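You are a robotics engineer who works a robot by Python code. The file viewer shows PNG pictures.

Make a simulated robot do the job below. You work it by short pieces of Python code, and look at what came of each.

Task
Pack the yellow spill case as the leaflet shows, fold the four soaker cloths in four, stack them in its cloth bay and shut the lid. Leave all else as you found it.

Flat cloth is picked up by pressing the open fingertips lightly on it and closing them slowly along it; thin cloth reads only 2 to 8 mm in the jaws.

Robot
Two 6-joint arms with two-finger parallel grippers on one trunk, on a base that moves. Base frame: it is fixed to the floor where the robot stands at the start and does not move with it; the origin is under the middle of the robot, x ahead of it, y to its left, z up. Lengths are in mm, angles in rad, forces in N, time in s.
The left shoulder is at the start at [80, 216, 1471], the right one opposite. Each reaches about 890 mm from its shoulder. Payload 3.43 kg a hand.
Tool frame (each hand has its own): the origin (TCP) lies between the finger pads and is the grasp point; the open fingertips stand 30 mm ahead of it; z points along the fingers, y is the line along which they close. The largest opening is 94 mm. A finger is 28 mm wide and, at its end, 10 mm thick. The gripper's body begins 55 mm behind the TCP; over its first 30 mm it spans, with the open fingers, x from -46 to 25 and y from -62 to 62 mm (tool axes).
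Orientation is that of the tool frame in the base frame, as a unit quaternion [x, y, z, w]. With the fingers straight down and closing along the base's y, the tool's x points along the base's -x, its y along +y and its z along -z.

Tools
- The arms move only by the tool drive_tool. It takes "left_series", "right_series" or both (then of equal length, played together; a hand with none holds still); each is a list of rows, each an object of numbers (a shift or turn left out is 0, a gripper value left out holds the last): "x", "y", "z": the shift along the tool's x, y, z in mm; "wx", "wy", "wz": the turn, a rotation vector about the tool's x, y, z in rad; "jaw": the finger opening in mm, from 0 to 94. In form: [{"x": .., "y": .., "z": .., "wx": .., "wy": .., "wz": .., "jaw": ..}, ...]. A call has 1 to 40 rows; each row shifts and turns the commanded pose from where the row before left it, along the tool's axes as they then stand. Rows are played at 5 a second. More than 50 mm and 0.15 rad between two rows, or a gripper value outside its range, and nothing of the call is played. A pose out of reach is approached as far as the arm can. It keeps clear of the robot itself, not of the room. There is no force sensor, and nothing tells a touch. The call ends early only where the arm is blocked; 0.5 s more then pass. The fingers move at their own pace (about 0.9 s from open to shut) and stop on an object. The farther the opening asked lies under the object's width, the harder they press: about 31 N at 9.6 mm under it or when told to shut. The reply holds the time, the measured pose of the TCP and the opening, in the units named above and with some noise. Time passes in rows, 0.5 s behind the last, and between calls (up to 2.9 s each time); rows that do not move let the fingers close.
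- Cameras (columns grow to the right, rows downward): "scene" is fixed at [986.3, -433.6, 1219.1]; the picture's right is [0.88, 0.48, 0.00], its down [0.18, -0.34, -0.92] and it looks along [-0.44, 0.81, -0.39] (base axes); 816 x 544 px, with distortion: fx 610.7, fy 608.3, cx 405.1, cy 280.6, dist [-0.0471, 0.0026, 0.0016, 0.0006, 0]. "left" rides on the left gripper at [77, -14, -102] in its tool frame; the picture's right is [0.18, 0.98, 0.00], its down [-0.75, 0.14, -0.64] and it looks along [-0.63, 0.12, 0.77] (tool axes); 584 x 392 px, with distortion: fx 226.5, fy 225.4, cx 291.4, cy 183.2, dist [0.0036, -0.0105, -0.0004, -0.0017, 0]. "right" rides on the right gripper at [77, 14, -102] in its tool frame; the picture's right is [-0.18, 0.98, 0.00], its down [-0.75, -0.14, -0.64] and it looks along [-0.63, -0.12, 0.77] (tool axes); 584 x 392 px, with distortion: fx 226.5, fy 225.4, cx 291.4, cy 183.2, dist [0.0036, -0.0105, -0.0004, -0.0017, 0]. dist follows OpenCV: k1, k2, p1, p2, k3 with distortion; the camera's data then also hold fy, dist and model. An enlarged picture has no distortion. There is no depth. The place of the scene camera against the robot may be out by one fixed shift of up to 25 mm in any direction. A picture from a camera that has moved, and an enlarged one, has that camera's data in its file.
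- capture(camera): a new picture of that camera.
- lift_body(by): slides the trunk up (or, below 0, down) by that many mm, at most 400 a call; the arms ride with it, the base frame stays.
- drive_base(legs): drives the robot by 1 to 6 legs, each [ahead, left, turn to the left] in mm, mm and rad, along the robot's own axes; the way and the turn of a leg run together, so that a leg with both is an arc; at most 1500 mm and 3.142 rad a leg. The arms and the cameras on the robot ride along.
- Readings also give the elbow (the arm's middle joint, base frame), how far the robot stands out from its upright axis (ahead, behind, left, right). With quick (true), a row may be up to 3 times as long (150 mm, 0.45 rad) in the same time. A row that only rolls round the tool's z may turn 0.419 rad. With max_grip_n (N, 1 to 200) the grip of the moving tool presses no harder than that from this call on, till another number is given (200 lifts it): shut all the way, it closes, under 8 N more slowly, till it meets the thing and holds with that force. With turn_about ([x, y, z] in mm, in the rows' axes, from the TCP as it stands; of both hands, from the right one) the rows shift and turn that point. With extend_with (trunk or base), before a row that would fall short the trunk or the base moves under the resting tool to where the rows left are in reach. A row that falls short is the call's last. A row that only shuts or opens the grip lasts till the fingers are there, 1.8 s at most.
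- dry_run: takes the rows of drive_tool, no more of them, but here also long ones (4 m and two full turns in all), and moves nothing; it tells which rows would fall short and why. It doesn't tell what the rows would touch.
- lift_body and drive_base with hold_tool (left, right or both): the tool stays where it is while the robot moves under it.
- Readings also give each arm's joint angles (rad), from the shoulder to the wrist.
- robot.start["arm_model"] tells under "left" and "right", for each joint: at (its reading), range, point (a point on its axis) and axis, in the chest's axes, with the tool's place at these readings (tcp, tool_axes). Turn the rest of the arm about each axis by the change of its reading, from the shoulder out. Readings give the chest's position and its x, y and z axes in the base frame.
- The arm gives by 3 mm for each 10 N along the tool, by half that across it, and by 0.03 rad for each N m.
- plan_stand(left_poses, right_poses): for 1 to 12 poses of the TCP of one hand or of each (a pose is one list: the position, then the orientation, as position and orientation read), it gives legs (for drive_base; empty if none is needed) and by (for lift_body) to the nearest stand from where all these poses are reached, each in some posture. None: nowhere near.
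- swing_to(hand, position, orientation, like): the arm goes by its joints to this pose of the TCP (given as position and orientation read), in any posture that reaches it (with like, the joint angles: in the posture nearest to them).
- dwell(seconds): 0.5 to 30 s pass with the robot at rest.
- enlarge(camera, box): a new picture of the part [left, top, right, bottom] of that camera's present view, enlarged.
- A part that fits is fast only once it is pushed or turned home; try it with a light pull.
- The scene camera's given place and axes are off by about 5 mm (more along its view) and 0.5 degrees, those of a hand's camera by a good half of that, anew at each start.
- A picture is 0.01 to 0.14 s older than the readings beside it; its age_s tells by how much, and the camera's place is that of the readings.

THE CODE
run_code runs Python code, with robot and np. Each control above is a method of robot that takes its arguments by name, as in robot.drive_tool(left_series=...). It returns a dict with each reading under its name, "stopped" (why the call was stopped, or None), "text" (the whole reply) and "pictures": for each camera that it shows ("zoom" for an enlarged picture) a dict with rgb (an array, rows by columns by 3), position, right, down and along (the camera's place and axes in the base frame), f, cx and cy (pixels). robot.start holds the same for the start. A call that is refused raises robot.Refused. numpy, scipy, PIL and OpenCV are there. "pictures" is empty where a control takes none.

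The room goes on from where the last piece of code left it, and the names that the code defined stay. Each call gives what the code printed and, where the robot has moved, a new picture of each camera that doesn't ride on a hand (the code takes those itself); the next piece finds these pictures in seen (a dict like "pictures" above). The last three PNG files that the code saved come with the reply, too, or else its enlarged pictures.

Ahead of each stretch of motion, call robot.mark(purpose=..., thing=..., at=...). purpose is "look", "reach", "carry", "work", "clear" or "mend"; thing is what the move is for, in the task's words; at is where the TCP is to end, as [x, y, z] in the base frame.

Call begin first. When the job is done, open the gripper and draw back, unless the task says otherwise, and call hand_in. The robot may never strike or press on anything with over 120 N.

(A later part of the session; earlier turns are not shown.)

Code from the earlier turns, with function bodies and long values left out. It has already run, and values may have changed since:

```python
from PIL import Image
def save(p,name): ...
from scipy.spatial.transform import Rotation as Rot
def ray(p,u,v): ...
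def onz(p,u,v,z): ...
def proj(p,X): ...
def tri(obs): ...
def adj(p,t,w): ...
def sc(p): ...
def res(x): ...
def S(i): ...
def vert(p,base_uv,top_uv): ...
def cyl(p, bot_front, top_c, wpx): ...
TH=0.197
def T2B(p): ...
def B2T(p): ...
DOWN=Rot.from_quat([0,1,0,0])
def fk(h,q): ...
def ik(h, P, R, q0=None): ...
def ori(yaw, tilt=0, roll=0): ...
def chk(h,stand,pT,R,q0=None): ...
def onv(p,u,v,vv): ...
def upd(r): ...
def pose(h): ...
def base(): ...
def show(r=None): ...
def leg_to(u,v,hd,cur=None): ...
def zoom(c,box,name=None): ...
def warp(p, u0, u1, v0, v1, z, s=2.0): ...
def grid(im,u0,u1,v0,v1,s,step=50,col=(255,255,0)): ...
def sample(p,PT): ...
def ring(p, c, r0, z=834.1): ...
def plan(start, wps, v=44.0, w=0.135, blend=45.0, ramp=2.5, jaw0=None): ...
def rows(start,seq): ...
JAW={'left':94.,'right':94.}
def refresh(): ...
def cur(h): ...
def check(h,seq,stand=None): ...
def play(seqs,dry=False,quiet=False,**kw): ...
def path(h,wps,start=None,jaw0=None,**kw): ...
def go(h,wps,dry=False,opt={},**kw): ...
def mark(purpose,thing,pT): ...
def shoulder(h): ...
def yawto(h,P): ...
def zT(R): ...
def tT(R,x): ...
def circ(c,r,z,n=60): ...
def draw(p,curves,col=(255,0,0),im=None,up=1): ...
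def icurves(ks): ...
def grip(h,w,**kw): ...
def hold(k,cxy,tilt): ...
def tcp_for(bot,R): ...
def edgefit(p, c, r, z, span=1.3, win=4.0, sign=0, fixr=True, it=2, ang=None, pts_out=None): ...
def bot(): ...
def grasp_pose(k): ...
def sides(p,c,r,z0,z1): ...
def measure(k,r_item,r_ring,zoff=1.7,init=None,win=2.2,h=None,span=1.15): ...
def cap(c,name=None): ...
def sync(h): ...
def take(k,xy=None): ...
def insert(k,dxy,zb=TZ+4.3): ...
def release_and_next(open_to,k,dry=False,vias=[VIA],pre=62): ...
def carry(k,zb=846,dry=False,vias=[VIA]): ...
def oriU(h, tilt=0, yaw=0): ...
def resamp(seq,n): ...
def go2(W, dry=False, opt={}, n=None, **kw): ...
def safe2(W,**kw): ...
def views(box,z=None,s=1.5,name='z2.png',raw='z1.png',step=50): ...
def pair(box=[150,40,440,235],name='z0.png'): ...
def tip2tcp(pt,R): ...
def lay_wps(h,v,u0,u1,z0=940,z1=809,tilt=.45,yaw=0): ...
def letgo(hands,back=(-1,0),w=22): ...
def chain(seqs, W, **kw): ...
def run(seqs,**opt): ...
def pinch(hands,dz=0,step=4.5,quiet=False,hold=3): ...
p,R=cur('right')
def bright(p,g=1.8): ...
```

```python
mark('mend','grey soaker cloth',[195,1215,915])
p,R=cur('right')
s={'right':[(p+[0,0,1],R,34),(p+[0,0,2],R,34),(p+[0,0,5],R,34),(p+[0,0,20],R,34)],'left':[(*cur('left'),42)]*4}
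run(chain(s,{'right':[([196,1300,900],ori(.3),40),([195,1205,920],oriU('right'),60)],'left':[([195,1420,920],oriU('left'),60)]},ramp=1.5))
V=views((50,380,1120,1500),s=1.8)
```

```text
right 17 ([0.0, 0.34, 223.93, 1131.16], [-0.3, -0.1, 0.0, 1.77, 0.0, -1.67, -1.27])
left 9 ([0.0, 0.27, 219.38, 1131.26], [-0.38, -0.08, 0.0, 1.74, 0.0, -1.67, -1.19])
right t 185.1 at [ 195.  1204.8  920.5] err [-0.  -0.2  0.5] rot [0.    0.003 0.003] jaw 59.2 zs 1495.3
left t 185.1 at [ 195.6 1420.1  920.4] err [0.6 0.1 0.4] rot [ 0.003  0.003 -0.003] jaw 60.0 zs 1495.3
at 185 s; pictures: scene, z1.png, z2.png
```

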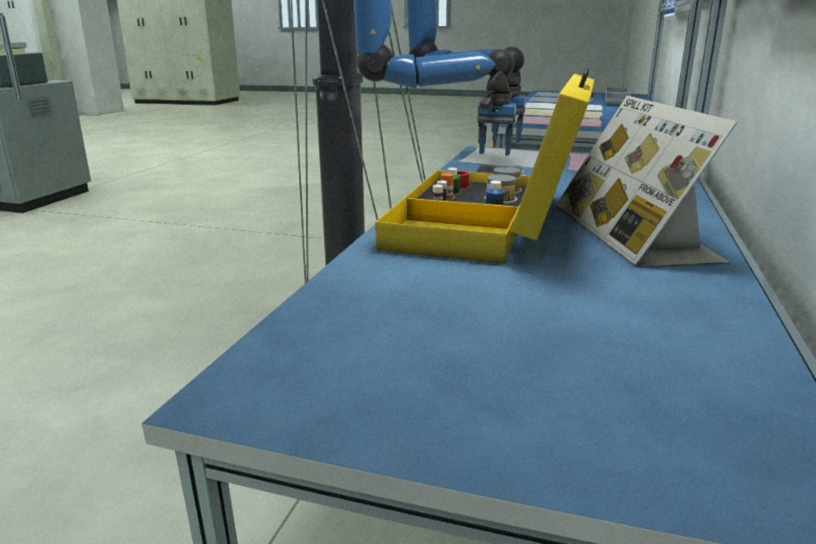

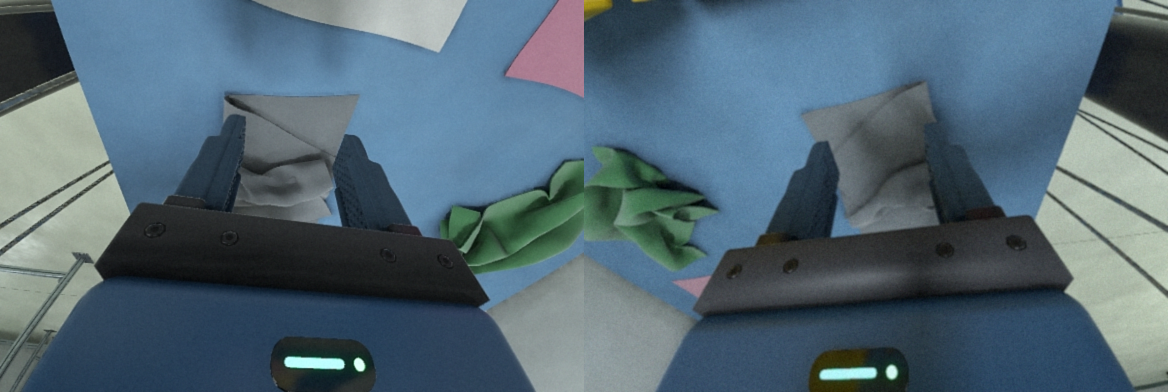

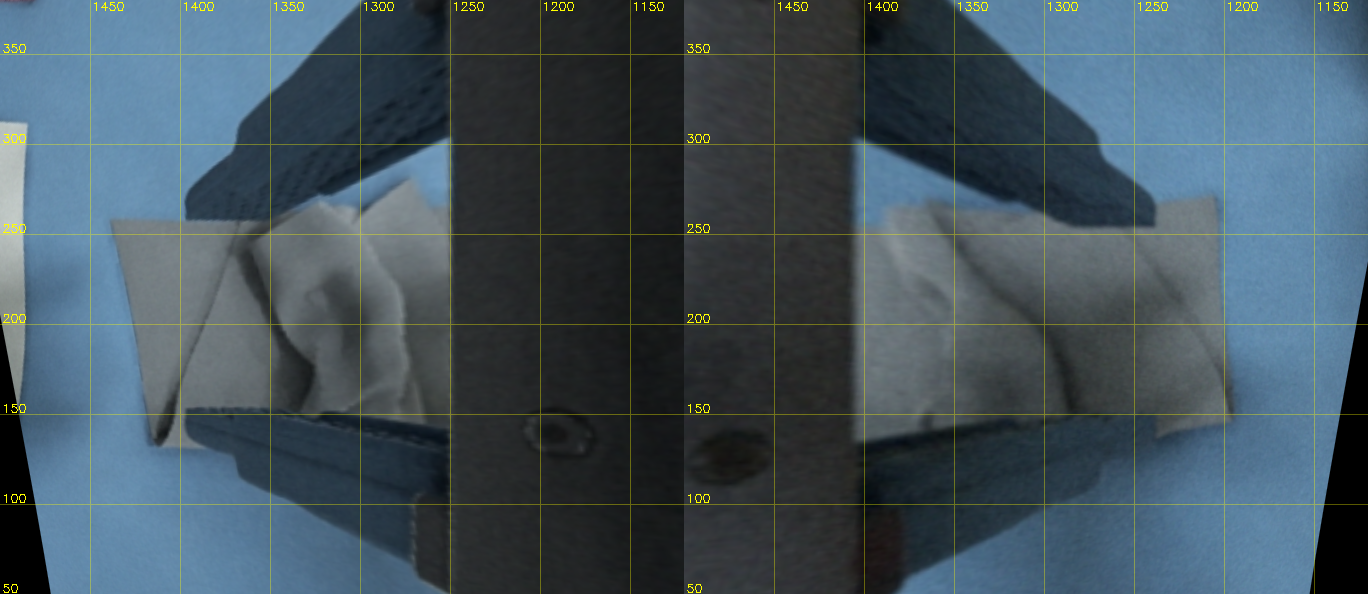

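```python
for h in('left','right'): sync(h)
mark('mend','grey soaker cloth',[178,1185,831])
safe2({'left':[([168,1387,850],oriU('left'),25),([168,1387,830.5],oriU('left'),25)],'right':[([178,1224,850],oriU('right'),25),([178,1224,830.5],oriU('right'),25)]},v=25,blend=15)
safe2({'left':[([166,1424,830.5],oriU('left'),25)],'right':[([174,1187,830.5],oriU('right'),25)]},v=6,ramp=1.5)
V=views((50,380,1120,1500),s=1.8)
```

```text
left 7 ([0.0, 0.35, 228.11, 1131.31], [-0.51, -0.06, 0.0, 1.45, 0.0, -1.38, -1.06])
right 7 ([0.0, 0.35, 229.87, 1131.16], [-0.37, -0.09, 0.0, 1.48, 0.0, -1.38, -1.2])
left t 186.8 at [ 167.9 1386.9  832.6] err [-0.1 -0.1  2.1] rot [ 0.004 -0.005 -0.002] jaw 25.2 zs 1495.5
right t 186.8 at [ 178.2 1224.2  832.5] err [0.2 0.2 2. ] rot [-0.002 -0.004 -0.004] jaw 25.2 zs 1495.5
left 8 ([0.0, 0.63, 228.17, 1131.45], [-0.41, -0.11, 0.0, 1.49, 0.0, -1.38, -1.16])
right 8 ([0.0, 0.62, 229.18, 1131.36], [-0.26, -0.13, 0.0, 1.51, 0.0, -1.38, -1.31])
left t 188.7 at [ 166.4 1422.7  832.7] err [ 0.4 -1.3  2.2] rot [-0.006 -0.005 -0.002] jaw 25.2 zs 1495.3
right t 188.7 at [ 174.6 1189.3  832.6] err [0.6 2.3 2.1] rot [ 0.004 -0.005 -0.004] jaw 25.2 zs 1495.3
at 189 s; pictures: scene, z1.png, z2.png
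```

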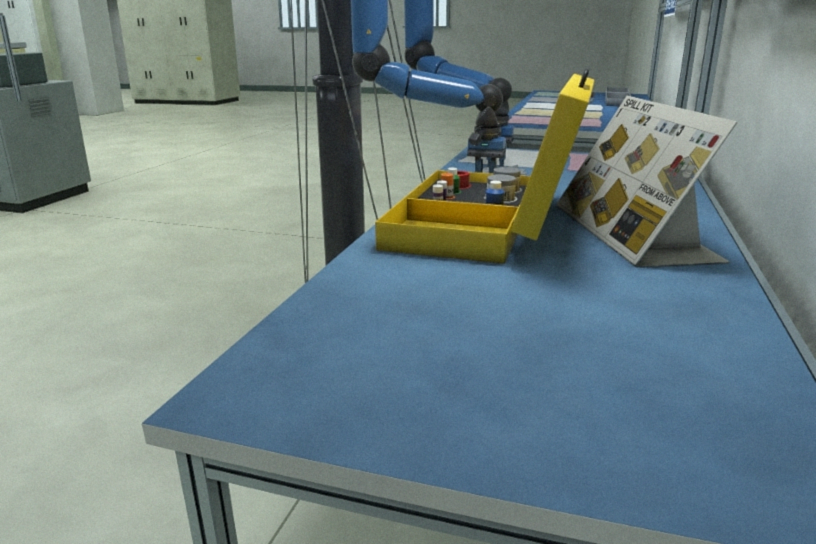

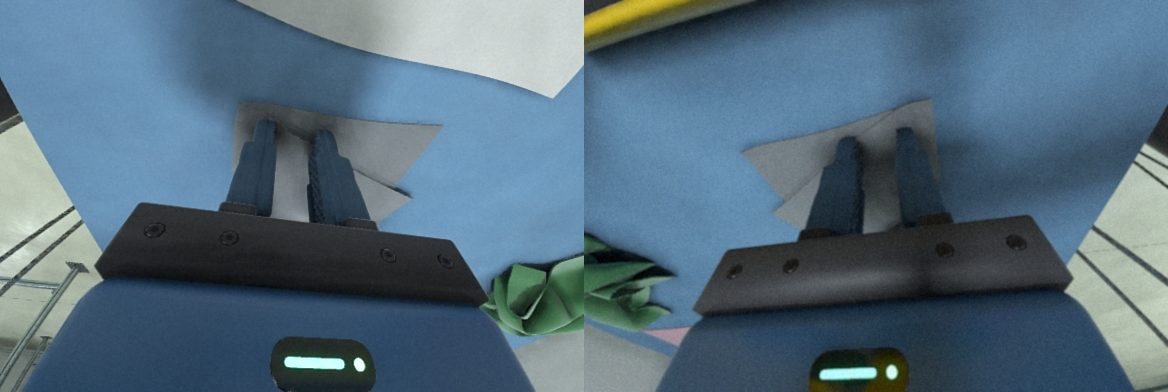

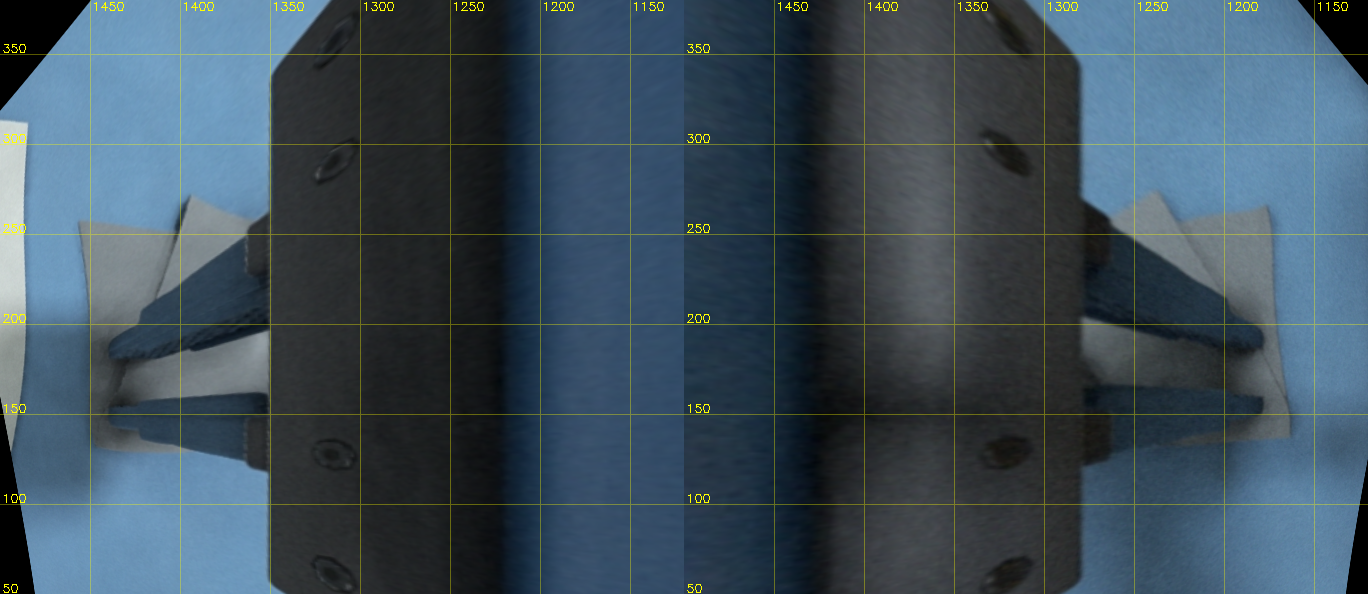

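```python
mark('mend','grey soaker cloth',[245,1245,875])
safe2({'left':[([166,1424,860],oriU('left'),20),([240,1388,885],oriU('left'),12)],'right':[([174,1187,860],oriU('right'),20),([240,1242,885],oriU('right'),12)]},v=30,blend=20)
V=views((100,340,1140,1480),s=2.2)
```

```text
left 7 ([0.0, 0.47, 229.63, 1131.28], [-0.42, 0.08, 0.0, 1.45, 0.0, -1.54, -1.15])
right 7 ([0.0, 0.46, 229.01, 1131.17], [-0.35, 0.06, 0.0, 1.49, 0.0, -1.54, -1.22])
left t 191.3 at [ 239.9 1387.7  885.6] err [-0.1 -0.3  0.6] rot [ 0.003 -0.003 -0.   ] jaw 12.0 zs 1495.3
right t 191.3 at [ 240.3 1241.9  884.2] err [ 0.3 -0.1 -0.8] rot [ 0.     0.003 -0.004] jaw 12.0 zs 1495.3
at 191 s; pictures: scene, z1.png, z2.png
```

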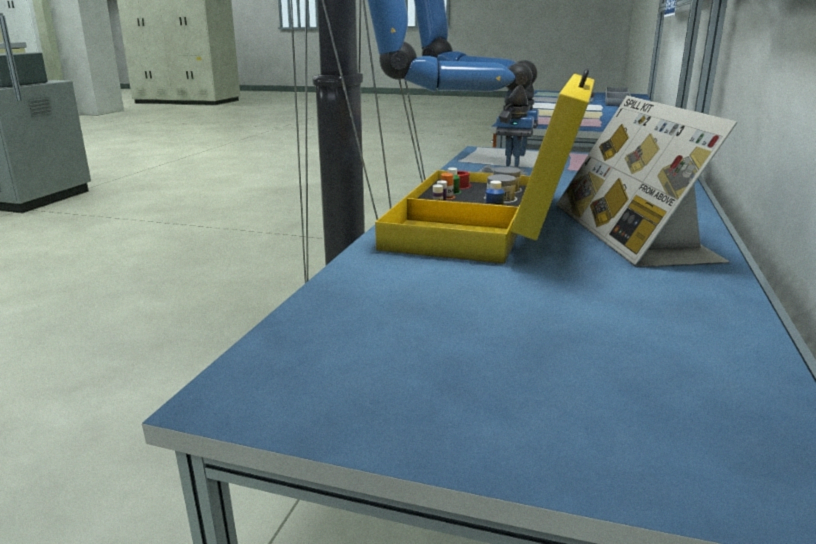

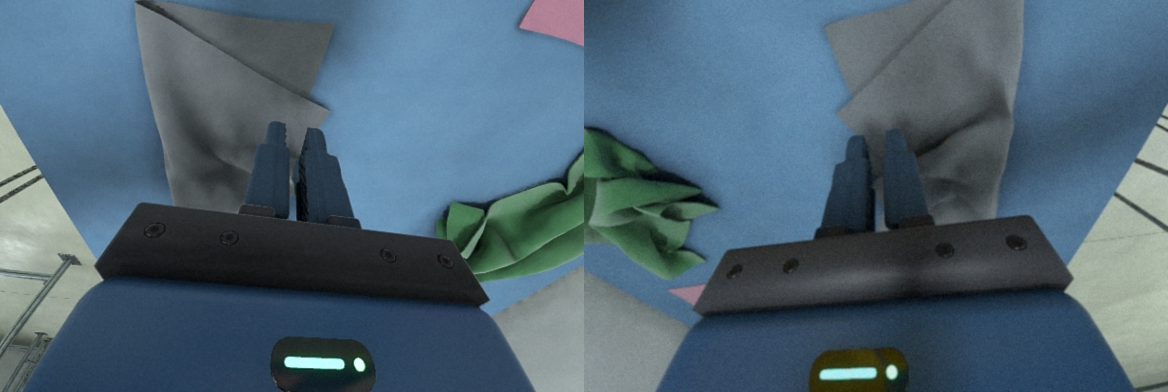

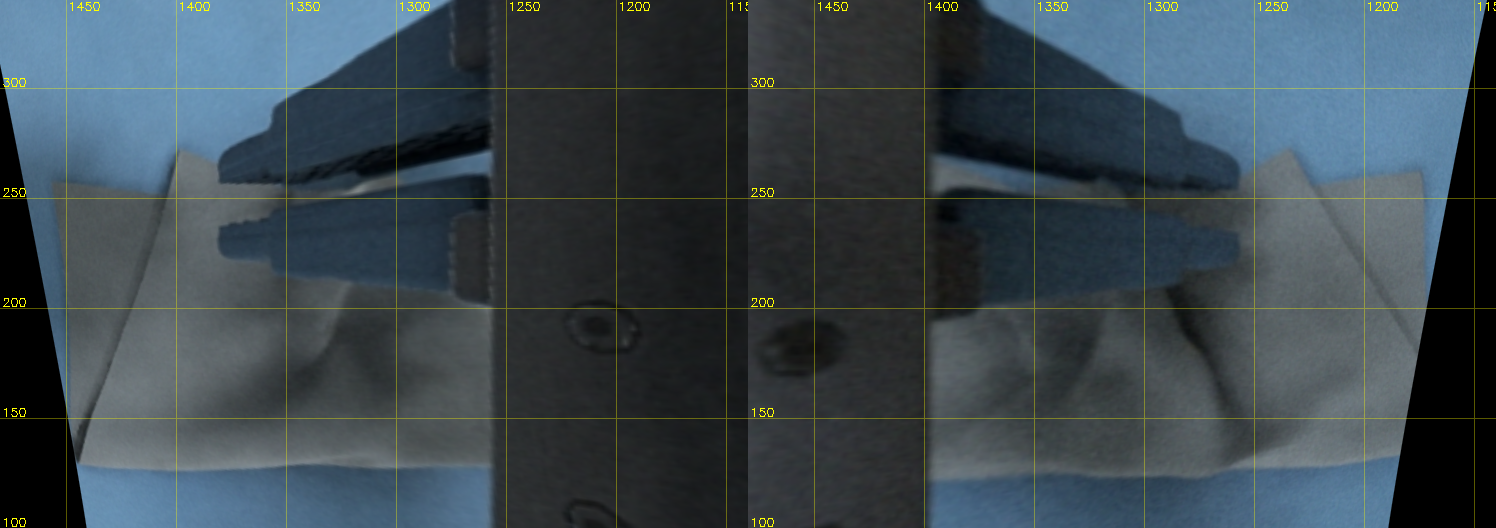

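```python
for h in('left','right'): sync(h)
mark('mend','grey soaker cloth',[236,1186,831])
safe2({'left':[([240,1386,831.3],oriU('left'),12)],'right':[([240,1242,831.3],oriU('right'),12)]},v=20)
safe2({'left':[([238,1412,831.3],oriU('left')),([235,1436,831.3],oriU('left'))],'right':[([239,1212,831.3],oriU('right')),([237,1186,831.3],oriU('right'))]},v=7,ramp=1.5)
V=views((100,340,1140,1480),s=2.2)
```

```text
left 6 ([0.0, 0.48, 234.95, 1137.34], [-0.42, 0.12, 0.0, 1.23, 0.0, -1.36, -1.15])
right 6 ([0.0, 0.47, 237.04, 1135.76], [-0.36, 0.09, 0.0, 1.27, 0.0, -1.36, -1.21])
left t 192.7 at [ 240.3 1386.6  832.9] err [0.3 0.6 1.6] rot [-0.007  0.002 -0.   ] jaw 12.0 zs 1495.5
right t 192.7 at [ 240.2 1241.8  832.8] err [ 0.2 -0.2  1.5] rot [ 0.002 -0.006  0.003] jaw 12.0 zs 1495.5
left 10 ([0.0, 0.64, 238.86, 1136.13], [-0.3, 0.06, 0.0, 1.31, 0.0, -1.37, -1.27])
right 10 ([0.0, 0.63, 240.66, 1134.96], [-0.21, 0.04, 0.0, 1.33, 0.0, -1.37, -1.36])
left t 195.2 at [ 236.4 1434.7  832.8] err [ 1.4 -1.3  1.5] rot [-0.008  0.001 -0.   ] jaw 12.0 zs 1495.3
right t 195.2 at [ 237.3 1186.2  832.9] err [0.3 0.2 1.6] rot [ 0.005 -0.006  0.003] jaw 12.0 zs 1495.3
at 195 s; pictures: scene, z1.png, z2.png
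```

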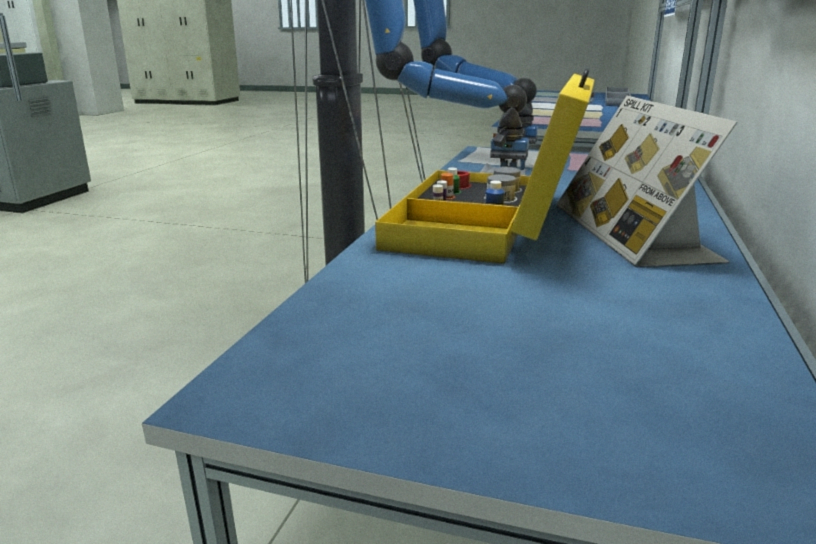

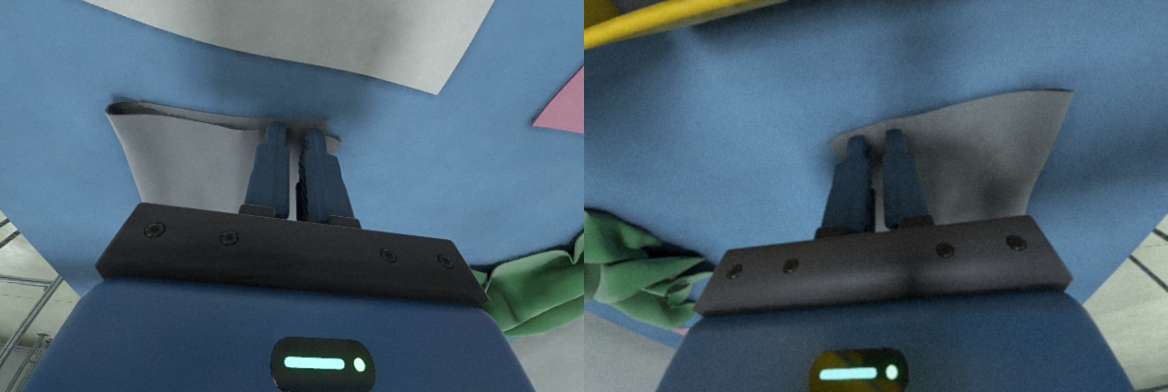

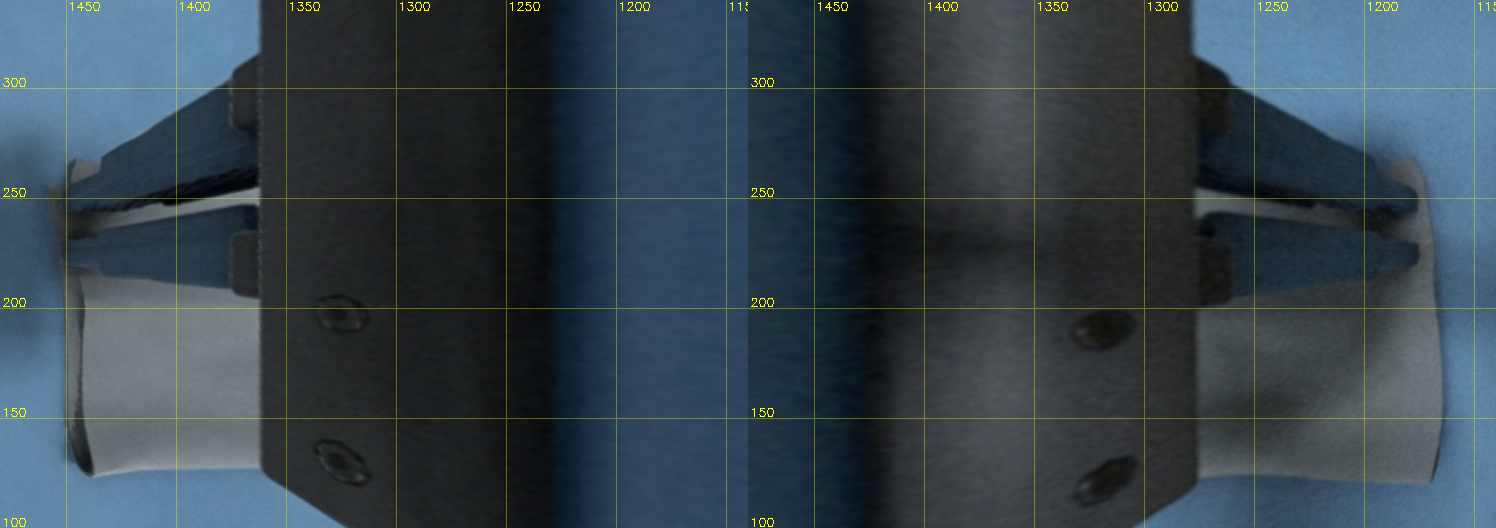

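```python
mark('reach','grey soaker cloth',[205,1310,915])
safe2({'left':[([236,1436,870],oriU('left'),12),([190,1520,930],oriU('left'),42)],'right':[([237,1186,870],oriU('right'),12),([205,1310,925],ori(np.pi),60)]},v=40,blend=20)
V=views((80,330,1140,1480),s=2.2)
```

```text
left 15 ([0.0, 0.31, 225.46, 1131.25], [-0.08, -0.15, 0.0, 1.85, 0.0, -1.7, -1.5])
right 15 ([0.0, 0.34, 225.12, 1133.2], [-0.56, 0.04, 0.0, 1.63, 0.0, -1.67, -2.58])
left t 198.6 at [ 190.  1521.2  929.8] err [ 0.   1.2 -0.2] rot [-0.007 -0.001 -0.002] jaw 42.4 zs 1495.3
right t 198.6 at [ 204.5 1309.5  925.2] err [-0.5 -0.5  0.2] rot [-0.004 -0.004 -0.001] jaw 59.6 zs 1495.3
at 199 s; pictures: scene, z1.png, z2.png
```

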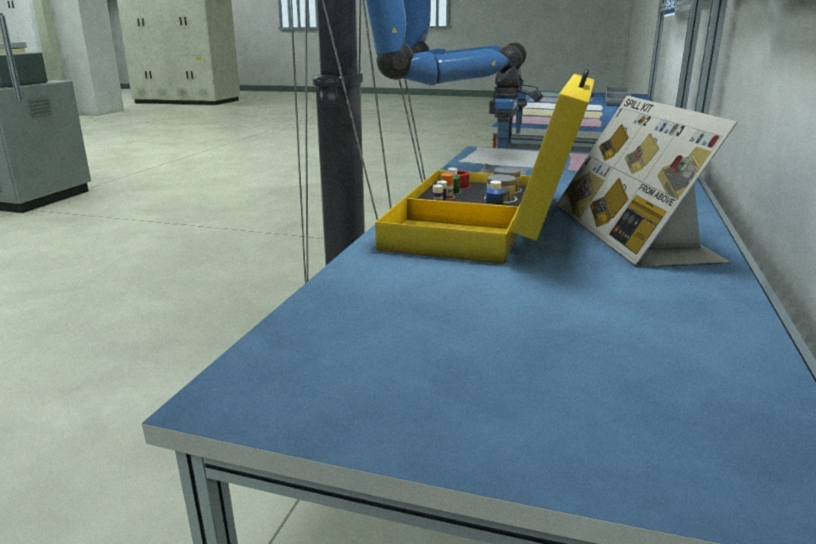

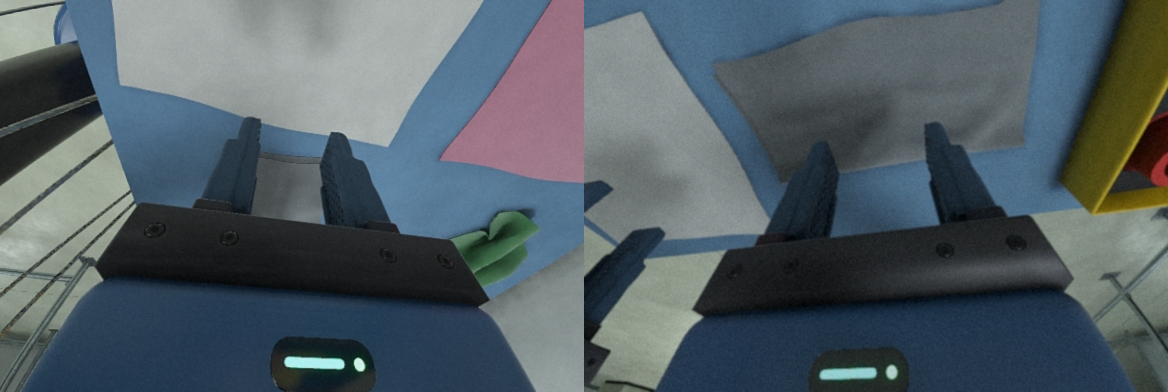

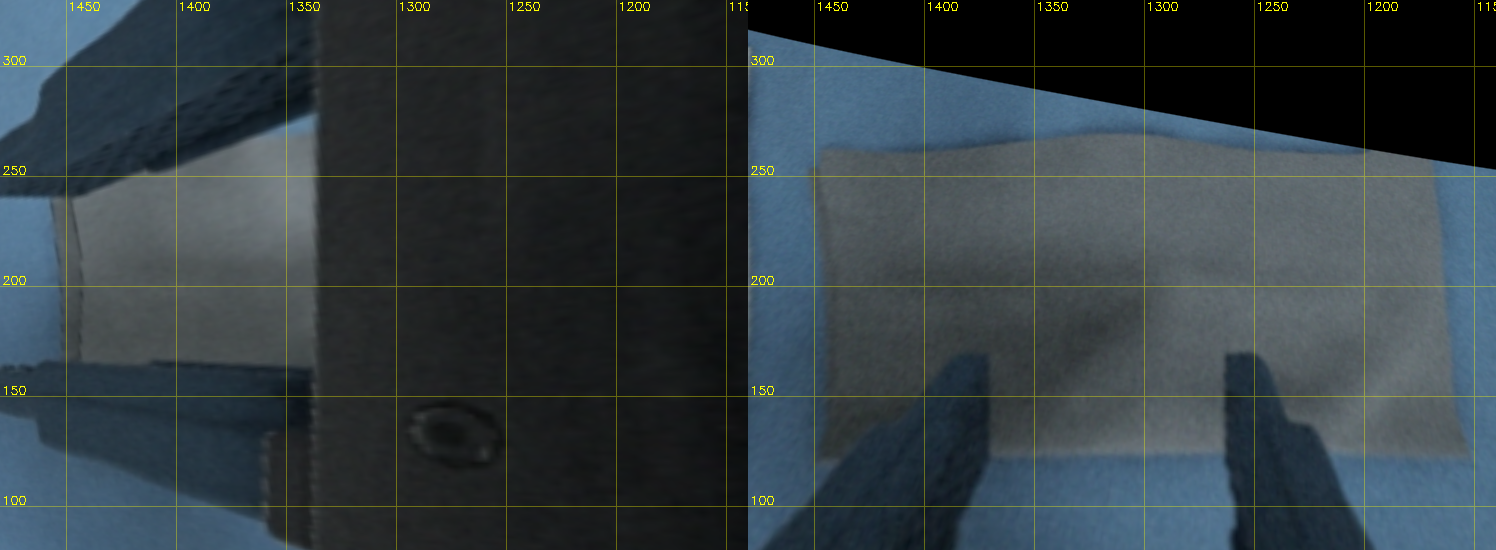

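```python
def close_to(hands,w1,step=3.2,hold=2):
    seqs={}
    for h in hands:
        p,R=cur(h);w=JAW[h];n=max(1,int(np.floor((w-w1)/step)));ws=list(np.linspace(w,w1,n+1))[1:]+[w1]*hold
        seqs[h]=[(p+[0,0,.02*(i+1)],R,x) for i,x in enumerate(ws)]
    return play(seqs)
sync('right');Rp=ori(np.pi)
go('right',[([205,1305,850],Rp,60),([205,1305,830.7],Rp,60)],v=25)
mark('work','grey soaker cloth',[205,1305,831])
ims=[]
for w in (30,13):
    close_to(['right'],w);ims.append(bright(zoom('right',[215,25,365,165]),2.2))
Image.fromarray(np.hstack(ims)).save('z0.png')
```

```text
right t 200.3 at [ 205.1 1305.6  832. ] err [0.1 0.6 1.3] rot [ 0.004  0.002 -0.001] jaw 59.6 zs 1495.4
right t 204.8 at [ 205.4 1306.1  832.1] err [0.4 1.1 1.2] rot [ 0.002 -0.004 -0.001] jaw 33.2 zs 1495.3
right t 206.8 at [ 205.2 1305.7  832.1] err [0.2 0.7 1. ] rot [ 0.002 -0.004 -0.001] jaw 13.2 zs 1495.3
at 207 s; pictures: scene, z0.png
```

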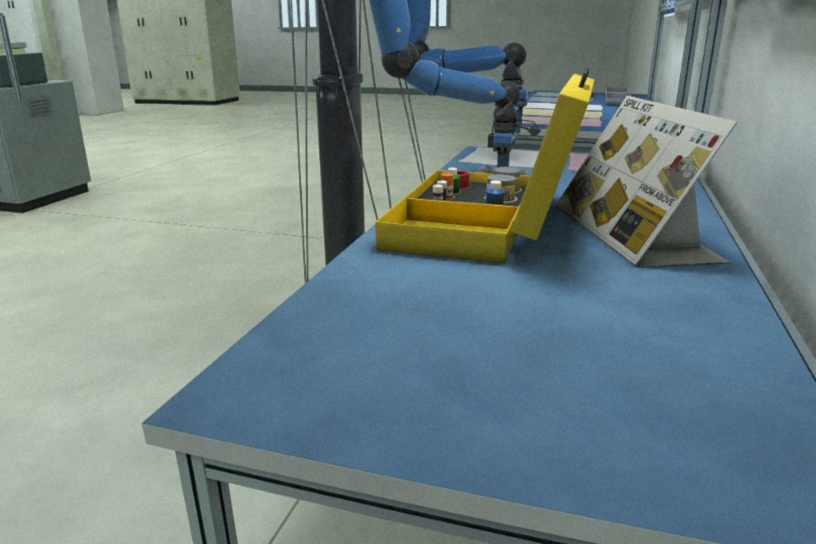

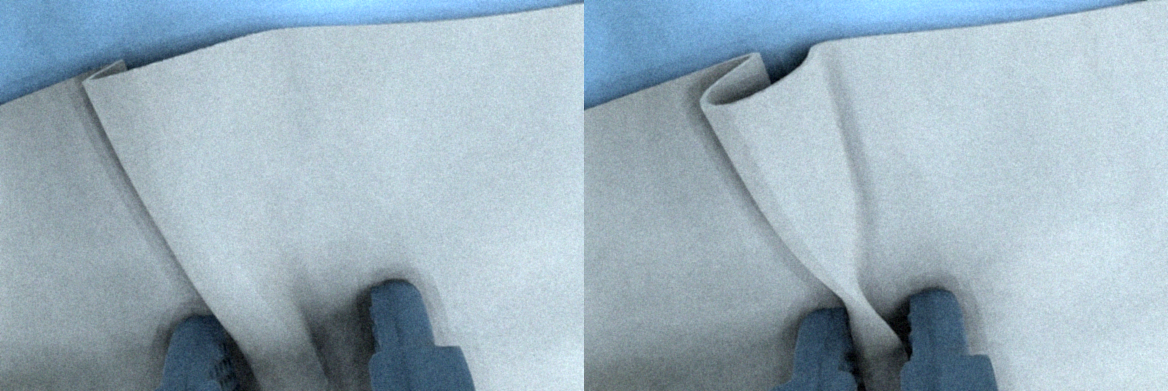

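```python
close_to(['right'],0,hold=4)
Image.fromarray(np.hstack([bright(zoom('right',[215,40,365,190]),2.2),bright(zoom('right',[100,0,484,258]),1.8)])).save('z0.png')
```

```text
right t 209.2 at [ 205.4 1306.2  832.2] err [0.4 1.2 1. ] rot [ 0.002 -0.002  0.001] jaw 10.4 zs 1495.3
at 209 s; pictures: scene, z0.png
```

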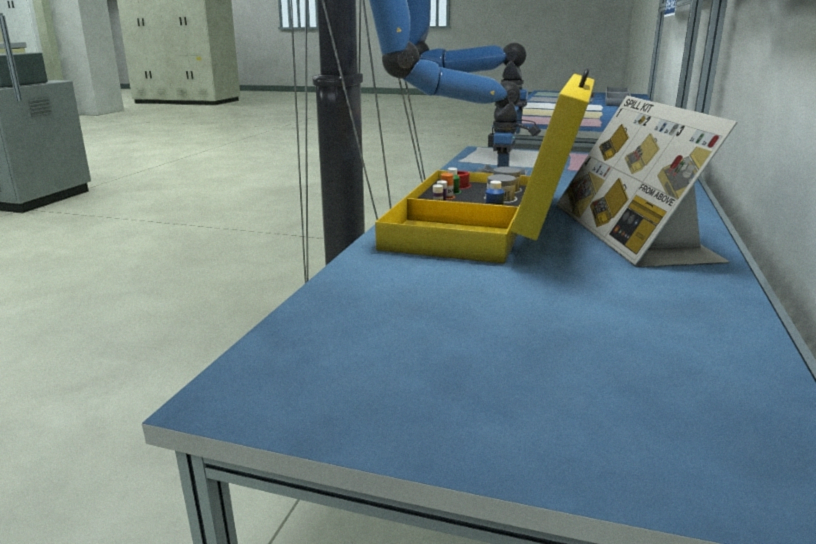

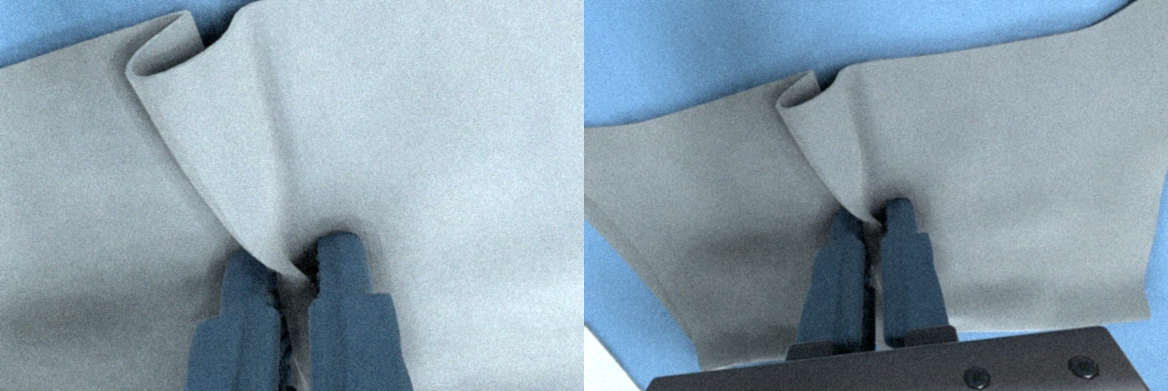

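```python
V0=views((80,330,1140,1480),s=2.2,raw=None,name='z1.png')
go('right',[([205,1305,868],Rp)],v=12)
Image.fromarray(np.hstack([bright(zoom('right',[215,20,365,170]),2.2),bright(zoom('right',[100,0,484,258]),1.8)])).save('z0.png')
V=views((80,330,1140,1480),s=2.2,raw=None)
```

```text
right t 210.6 at [ 205.1 1305.   866.9] err [ 0.1 -0.  -1.1] rot [0.    0.    0.001] jaw 10.0 zs 1495.3
at 211 s; pictures: scene, z1.png, z0.png, z2.png
```

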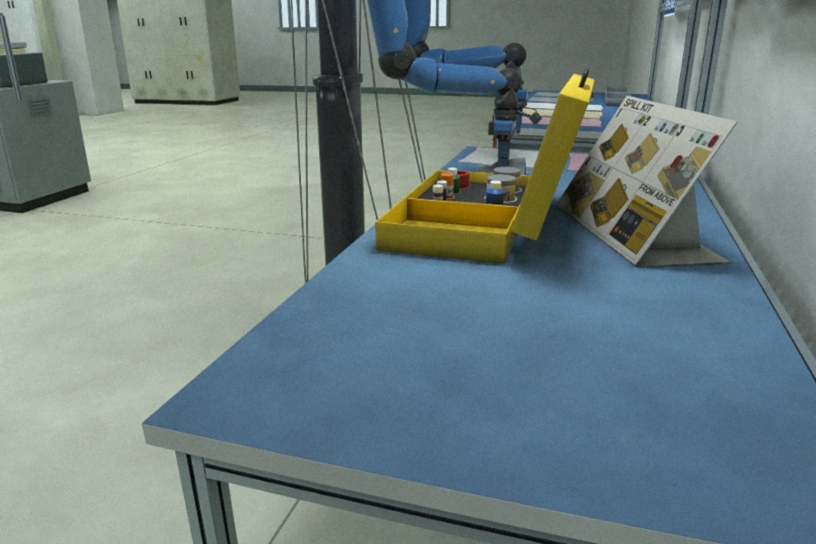

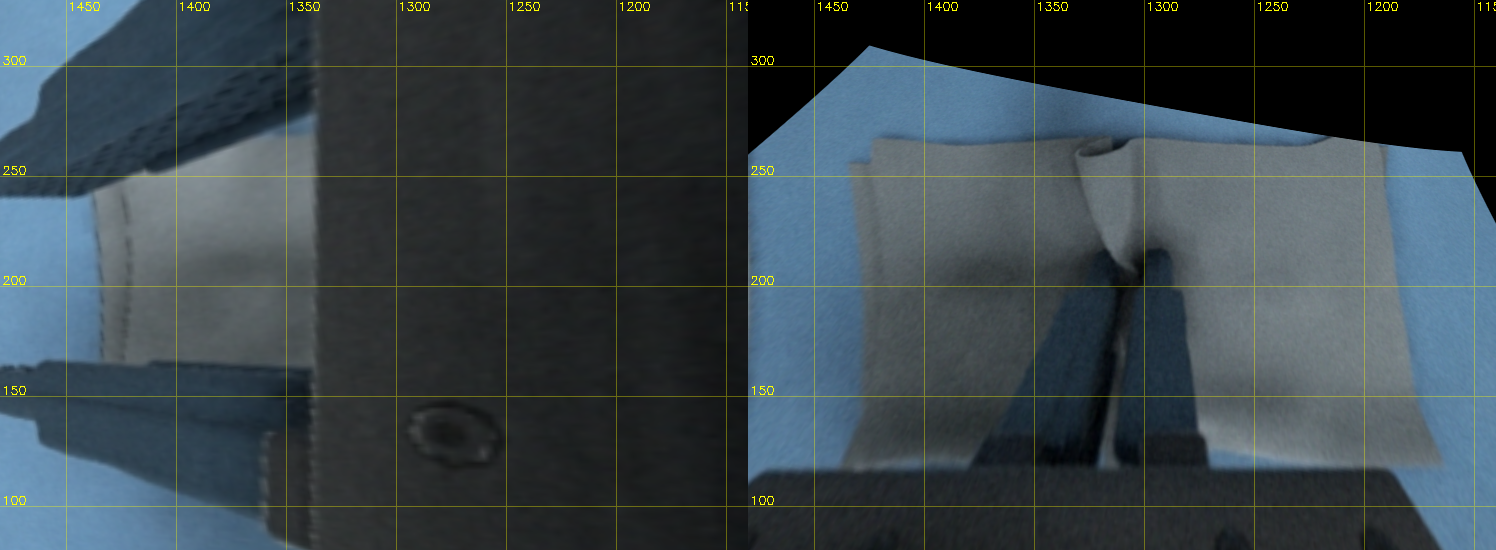

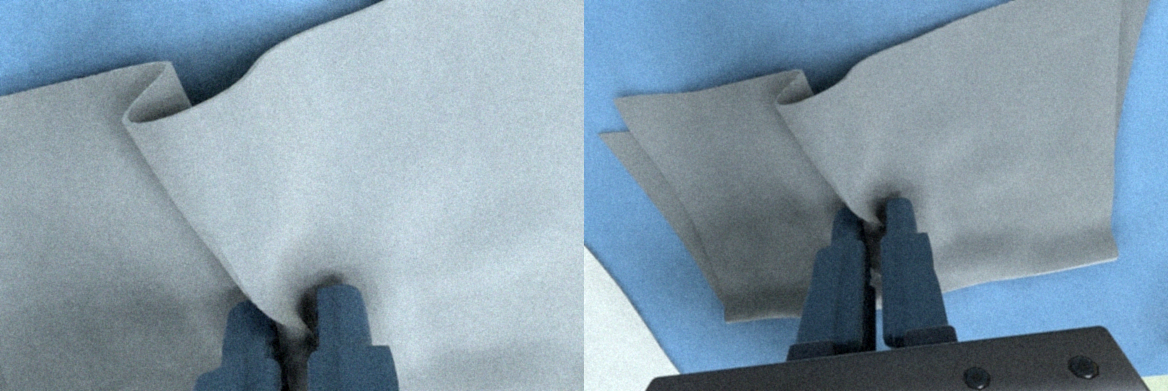

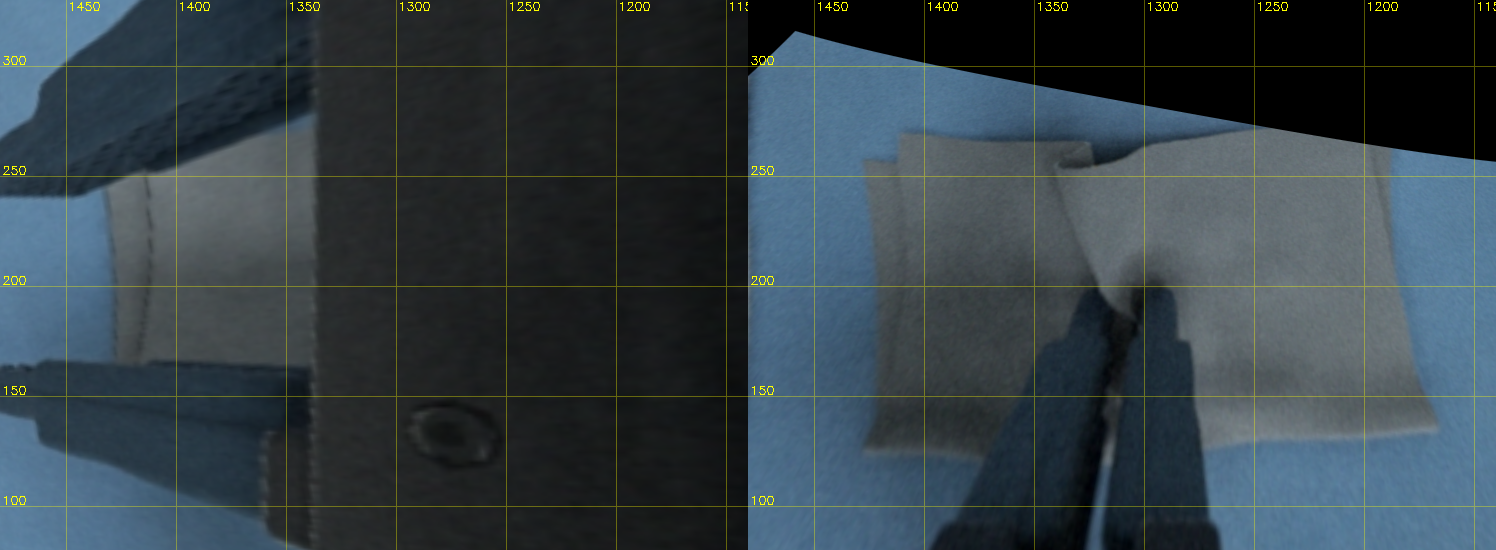

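```python
go('right',[([205,1305,890],Rp)],v=12)
Image.fromarray(np.hstack([bright(zoom('right',[215,20,365,170]),2.2),bright(zoom('right',[100,0,484,258]),1.8)])).save('z0.png')
V=views((80,330,1140,1480),s=2.2,raw=None)
save(zoom('scene',[460,130,540,185]),'z1.png')
```

```text
right t 212.0 at [ 205.4 1305.   889.6] err [ 0.4  0.  -0.4] rot [ 0.002 -0.     0.001] jaw 10.0 zs 1495.3
at 212 s; pictures: scene, z0.png, z2.png, z1.png
```

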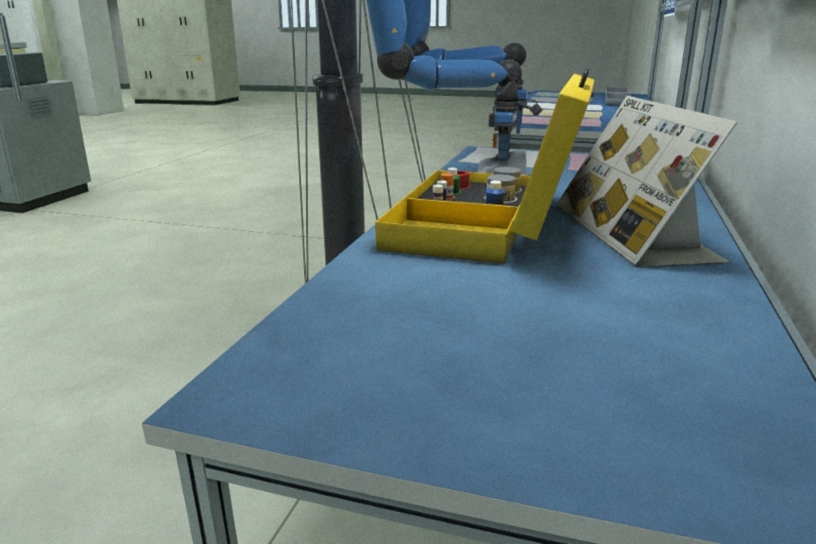

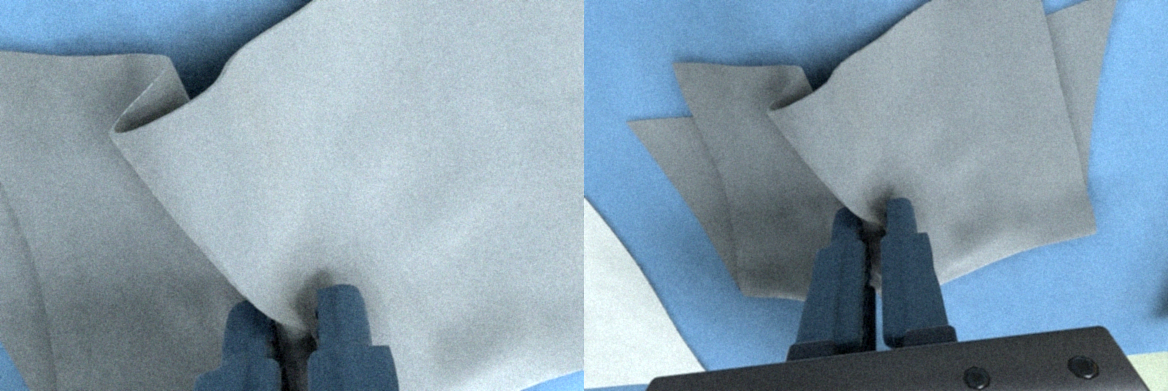

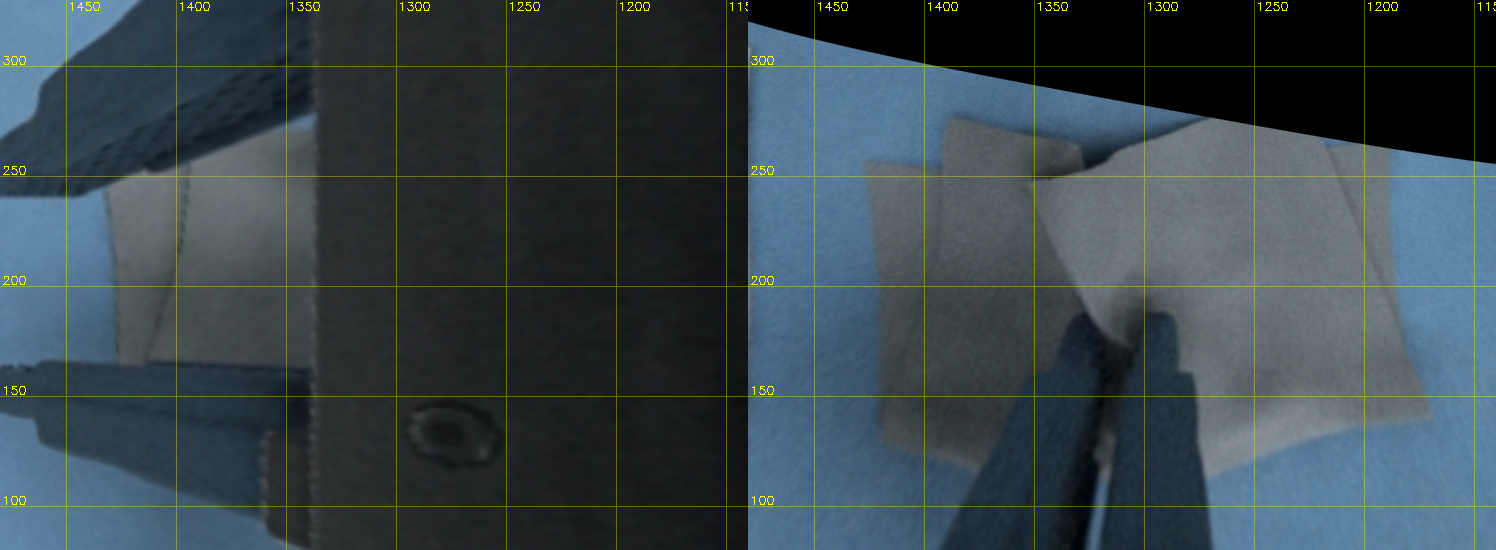

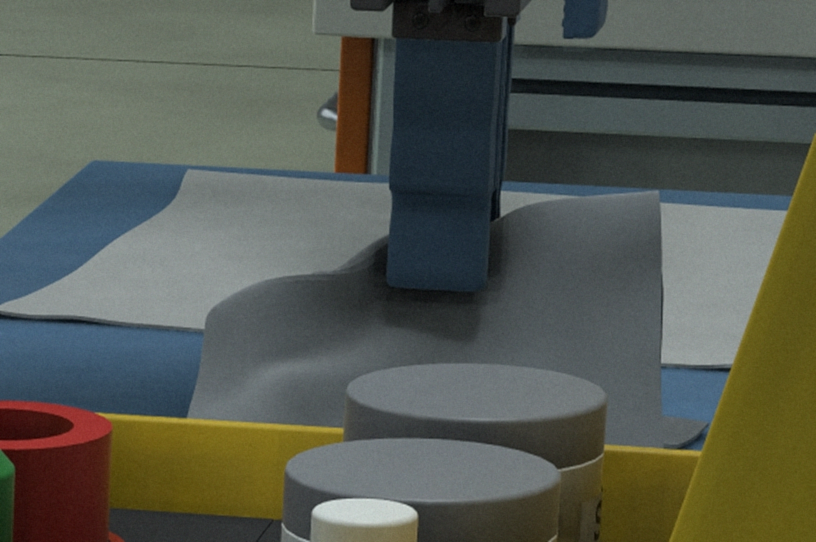

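```python
def oriY(yaw,lean=0,tilt=0):
    # yaw of the hand's forward direction; lean>0: wrist goes to the camera's side; tilt: about the table's v axis, fingers away from the robot
    return Rot.from_rotvec([0,0,TH])*Rot.from_rotvec([0,-tilt,0])*Rot.from_rotvec([0,0,yaw])*Rot.from_rotvec([0,-lean,0])*DOWN
def drytest(SL,SR):
    return robot.dry_run(left_series=rows(cur('left'),[(p,R,None) for p,R in SL]),right_series=rows(cur('right'),[(p,R,None) for p,R in SR]))['text']
for lean in (0,.12,.25):
    for D in (120,105,92,80,68,56,44):
        RL=oriY(-np.pi/2,lean);RR=oriY(np.pi/2,lean)
        t=drytest([cur('left'),(tip2tcp([262,1330+D/2,900],RL),RL)],[(tip2tcp([250,1330-D/2,900],RR),RR)]*2)
        print(lean,D,t[:110])
        if not t.startswith('every'): break
```

```text
0 120 every row is in reach
0 105 every row is in reach
0 92 every row is in reach
0 80 every row is in reach
0 68 left hand would fall short: row 2 (row 2: the arm would meet the other arm; short by 12.0 mm and 0.0 rad; no c
0.12 120 every row is in reach
0.12 105 every row is in reach
0.12 92 every row is in reach
0.12 80 every row is in reach
0.12 68 every row is in reach
0.12 56 every row is in reach
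0.12 44 every row is in reach
0.25 120 every row is in reach
0.25 105 every row is in reach
0.25 92 every row is in reach
0.25 80 every row is in reach
0.25 68 every row is in reach
0.25 56 every row is in reach
0.25 44 every row is in reach
at 212 s; pictures: scene
```

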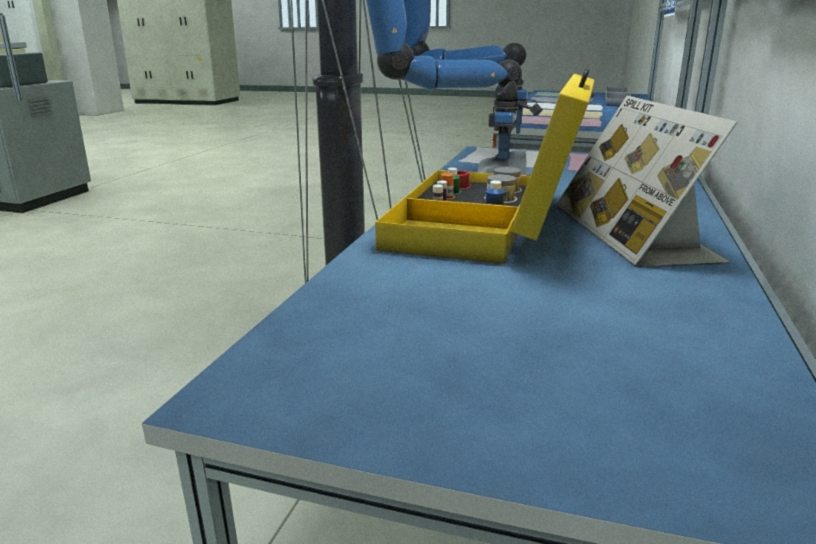

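```python
mark('mend','grey soaker cloth',[215,1305,840])
go('right',[([215,1305,840],Rp)],v=14)
p,R=cur('right')
s={'right':[(p+[0,0,1],R,30),(p+[0,0,2],R,30),(p+[0,0,5],R,30),(p+[0,0,22],R,30)],'left':[(*cur('left'),42)]*4}
mark('mend','grey soaker cloth',[255,1225,905])
run(chain(s,{'right':[([220,1295,895],ori(2.8),34),([255,1225,905],oriU('right'),36)],'left':[([255,1395,905],oriU('left'),36)]},ramp=1.5))
V=views((100,340,1140,1480),s=2.2)
```

```text
right t 213.9 at [ 214.8 1305.6  839.5] err [-0.2  0.6 -0.5] rot [0.    0.    0.001] jaw 10.0 zs 1495.3
right 17 ([0.0, 0.4, 227.43, 1135.9], [-0.3, 0.07, 0.0, 1.53, 0.0, -1.6, -1.27])
left 9 ([0.0, 0.31, 225.35, 1131.41], [-0.39, 0.11, 0.0, 1.49, 0.0, -1.6, -1.19])
right t 217.9 at [ 255.2 1224.7  903.8] err [ 0.2 -0.3 -1.2] rot [ 0.004 -0.002 -0.002] jaw 36.0 zs 1495.3
left t 217.9 at [ 255.  1395.9  905. ] err [ 0.   0.9 -0. ] rot [-0.003  0.    -0.002] jaw 36.0 zs 1495.3
at 218 s; pictures: scene, z1.png, z2.png
```

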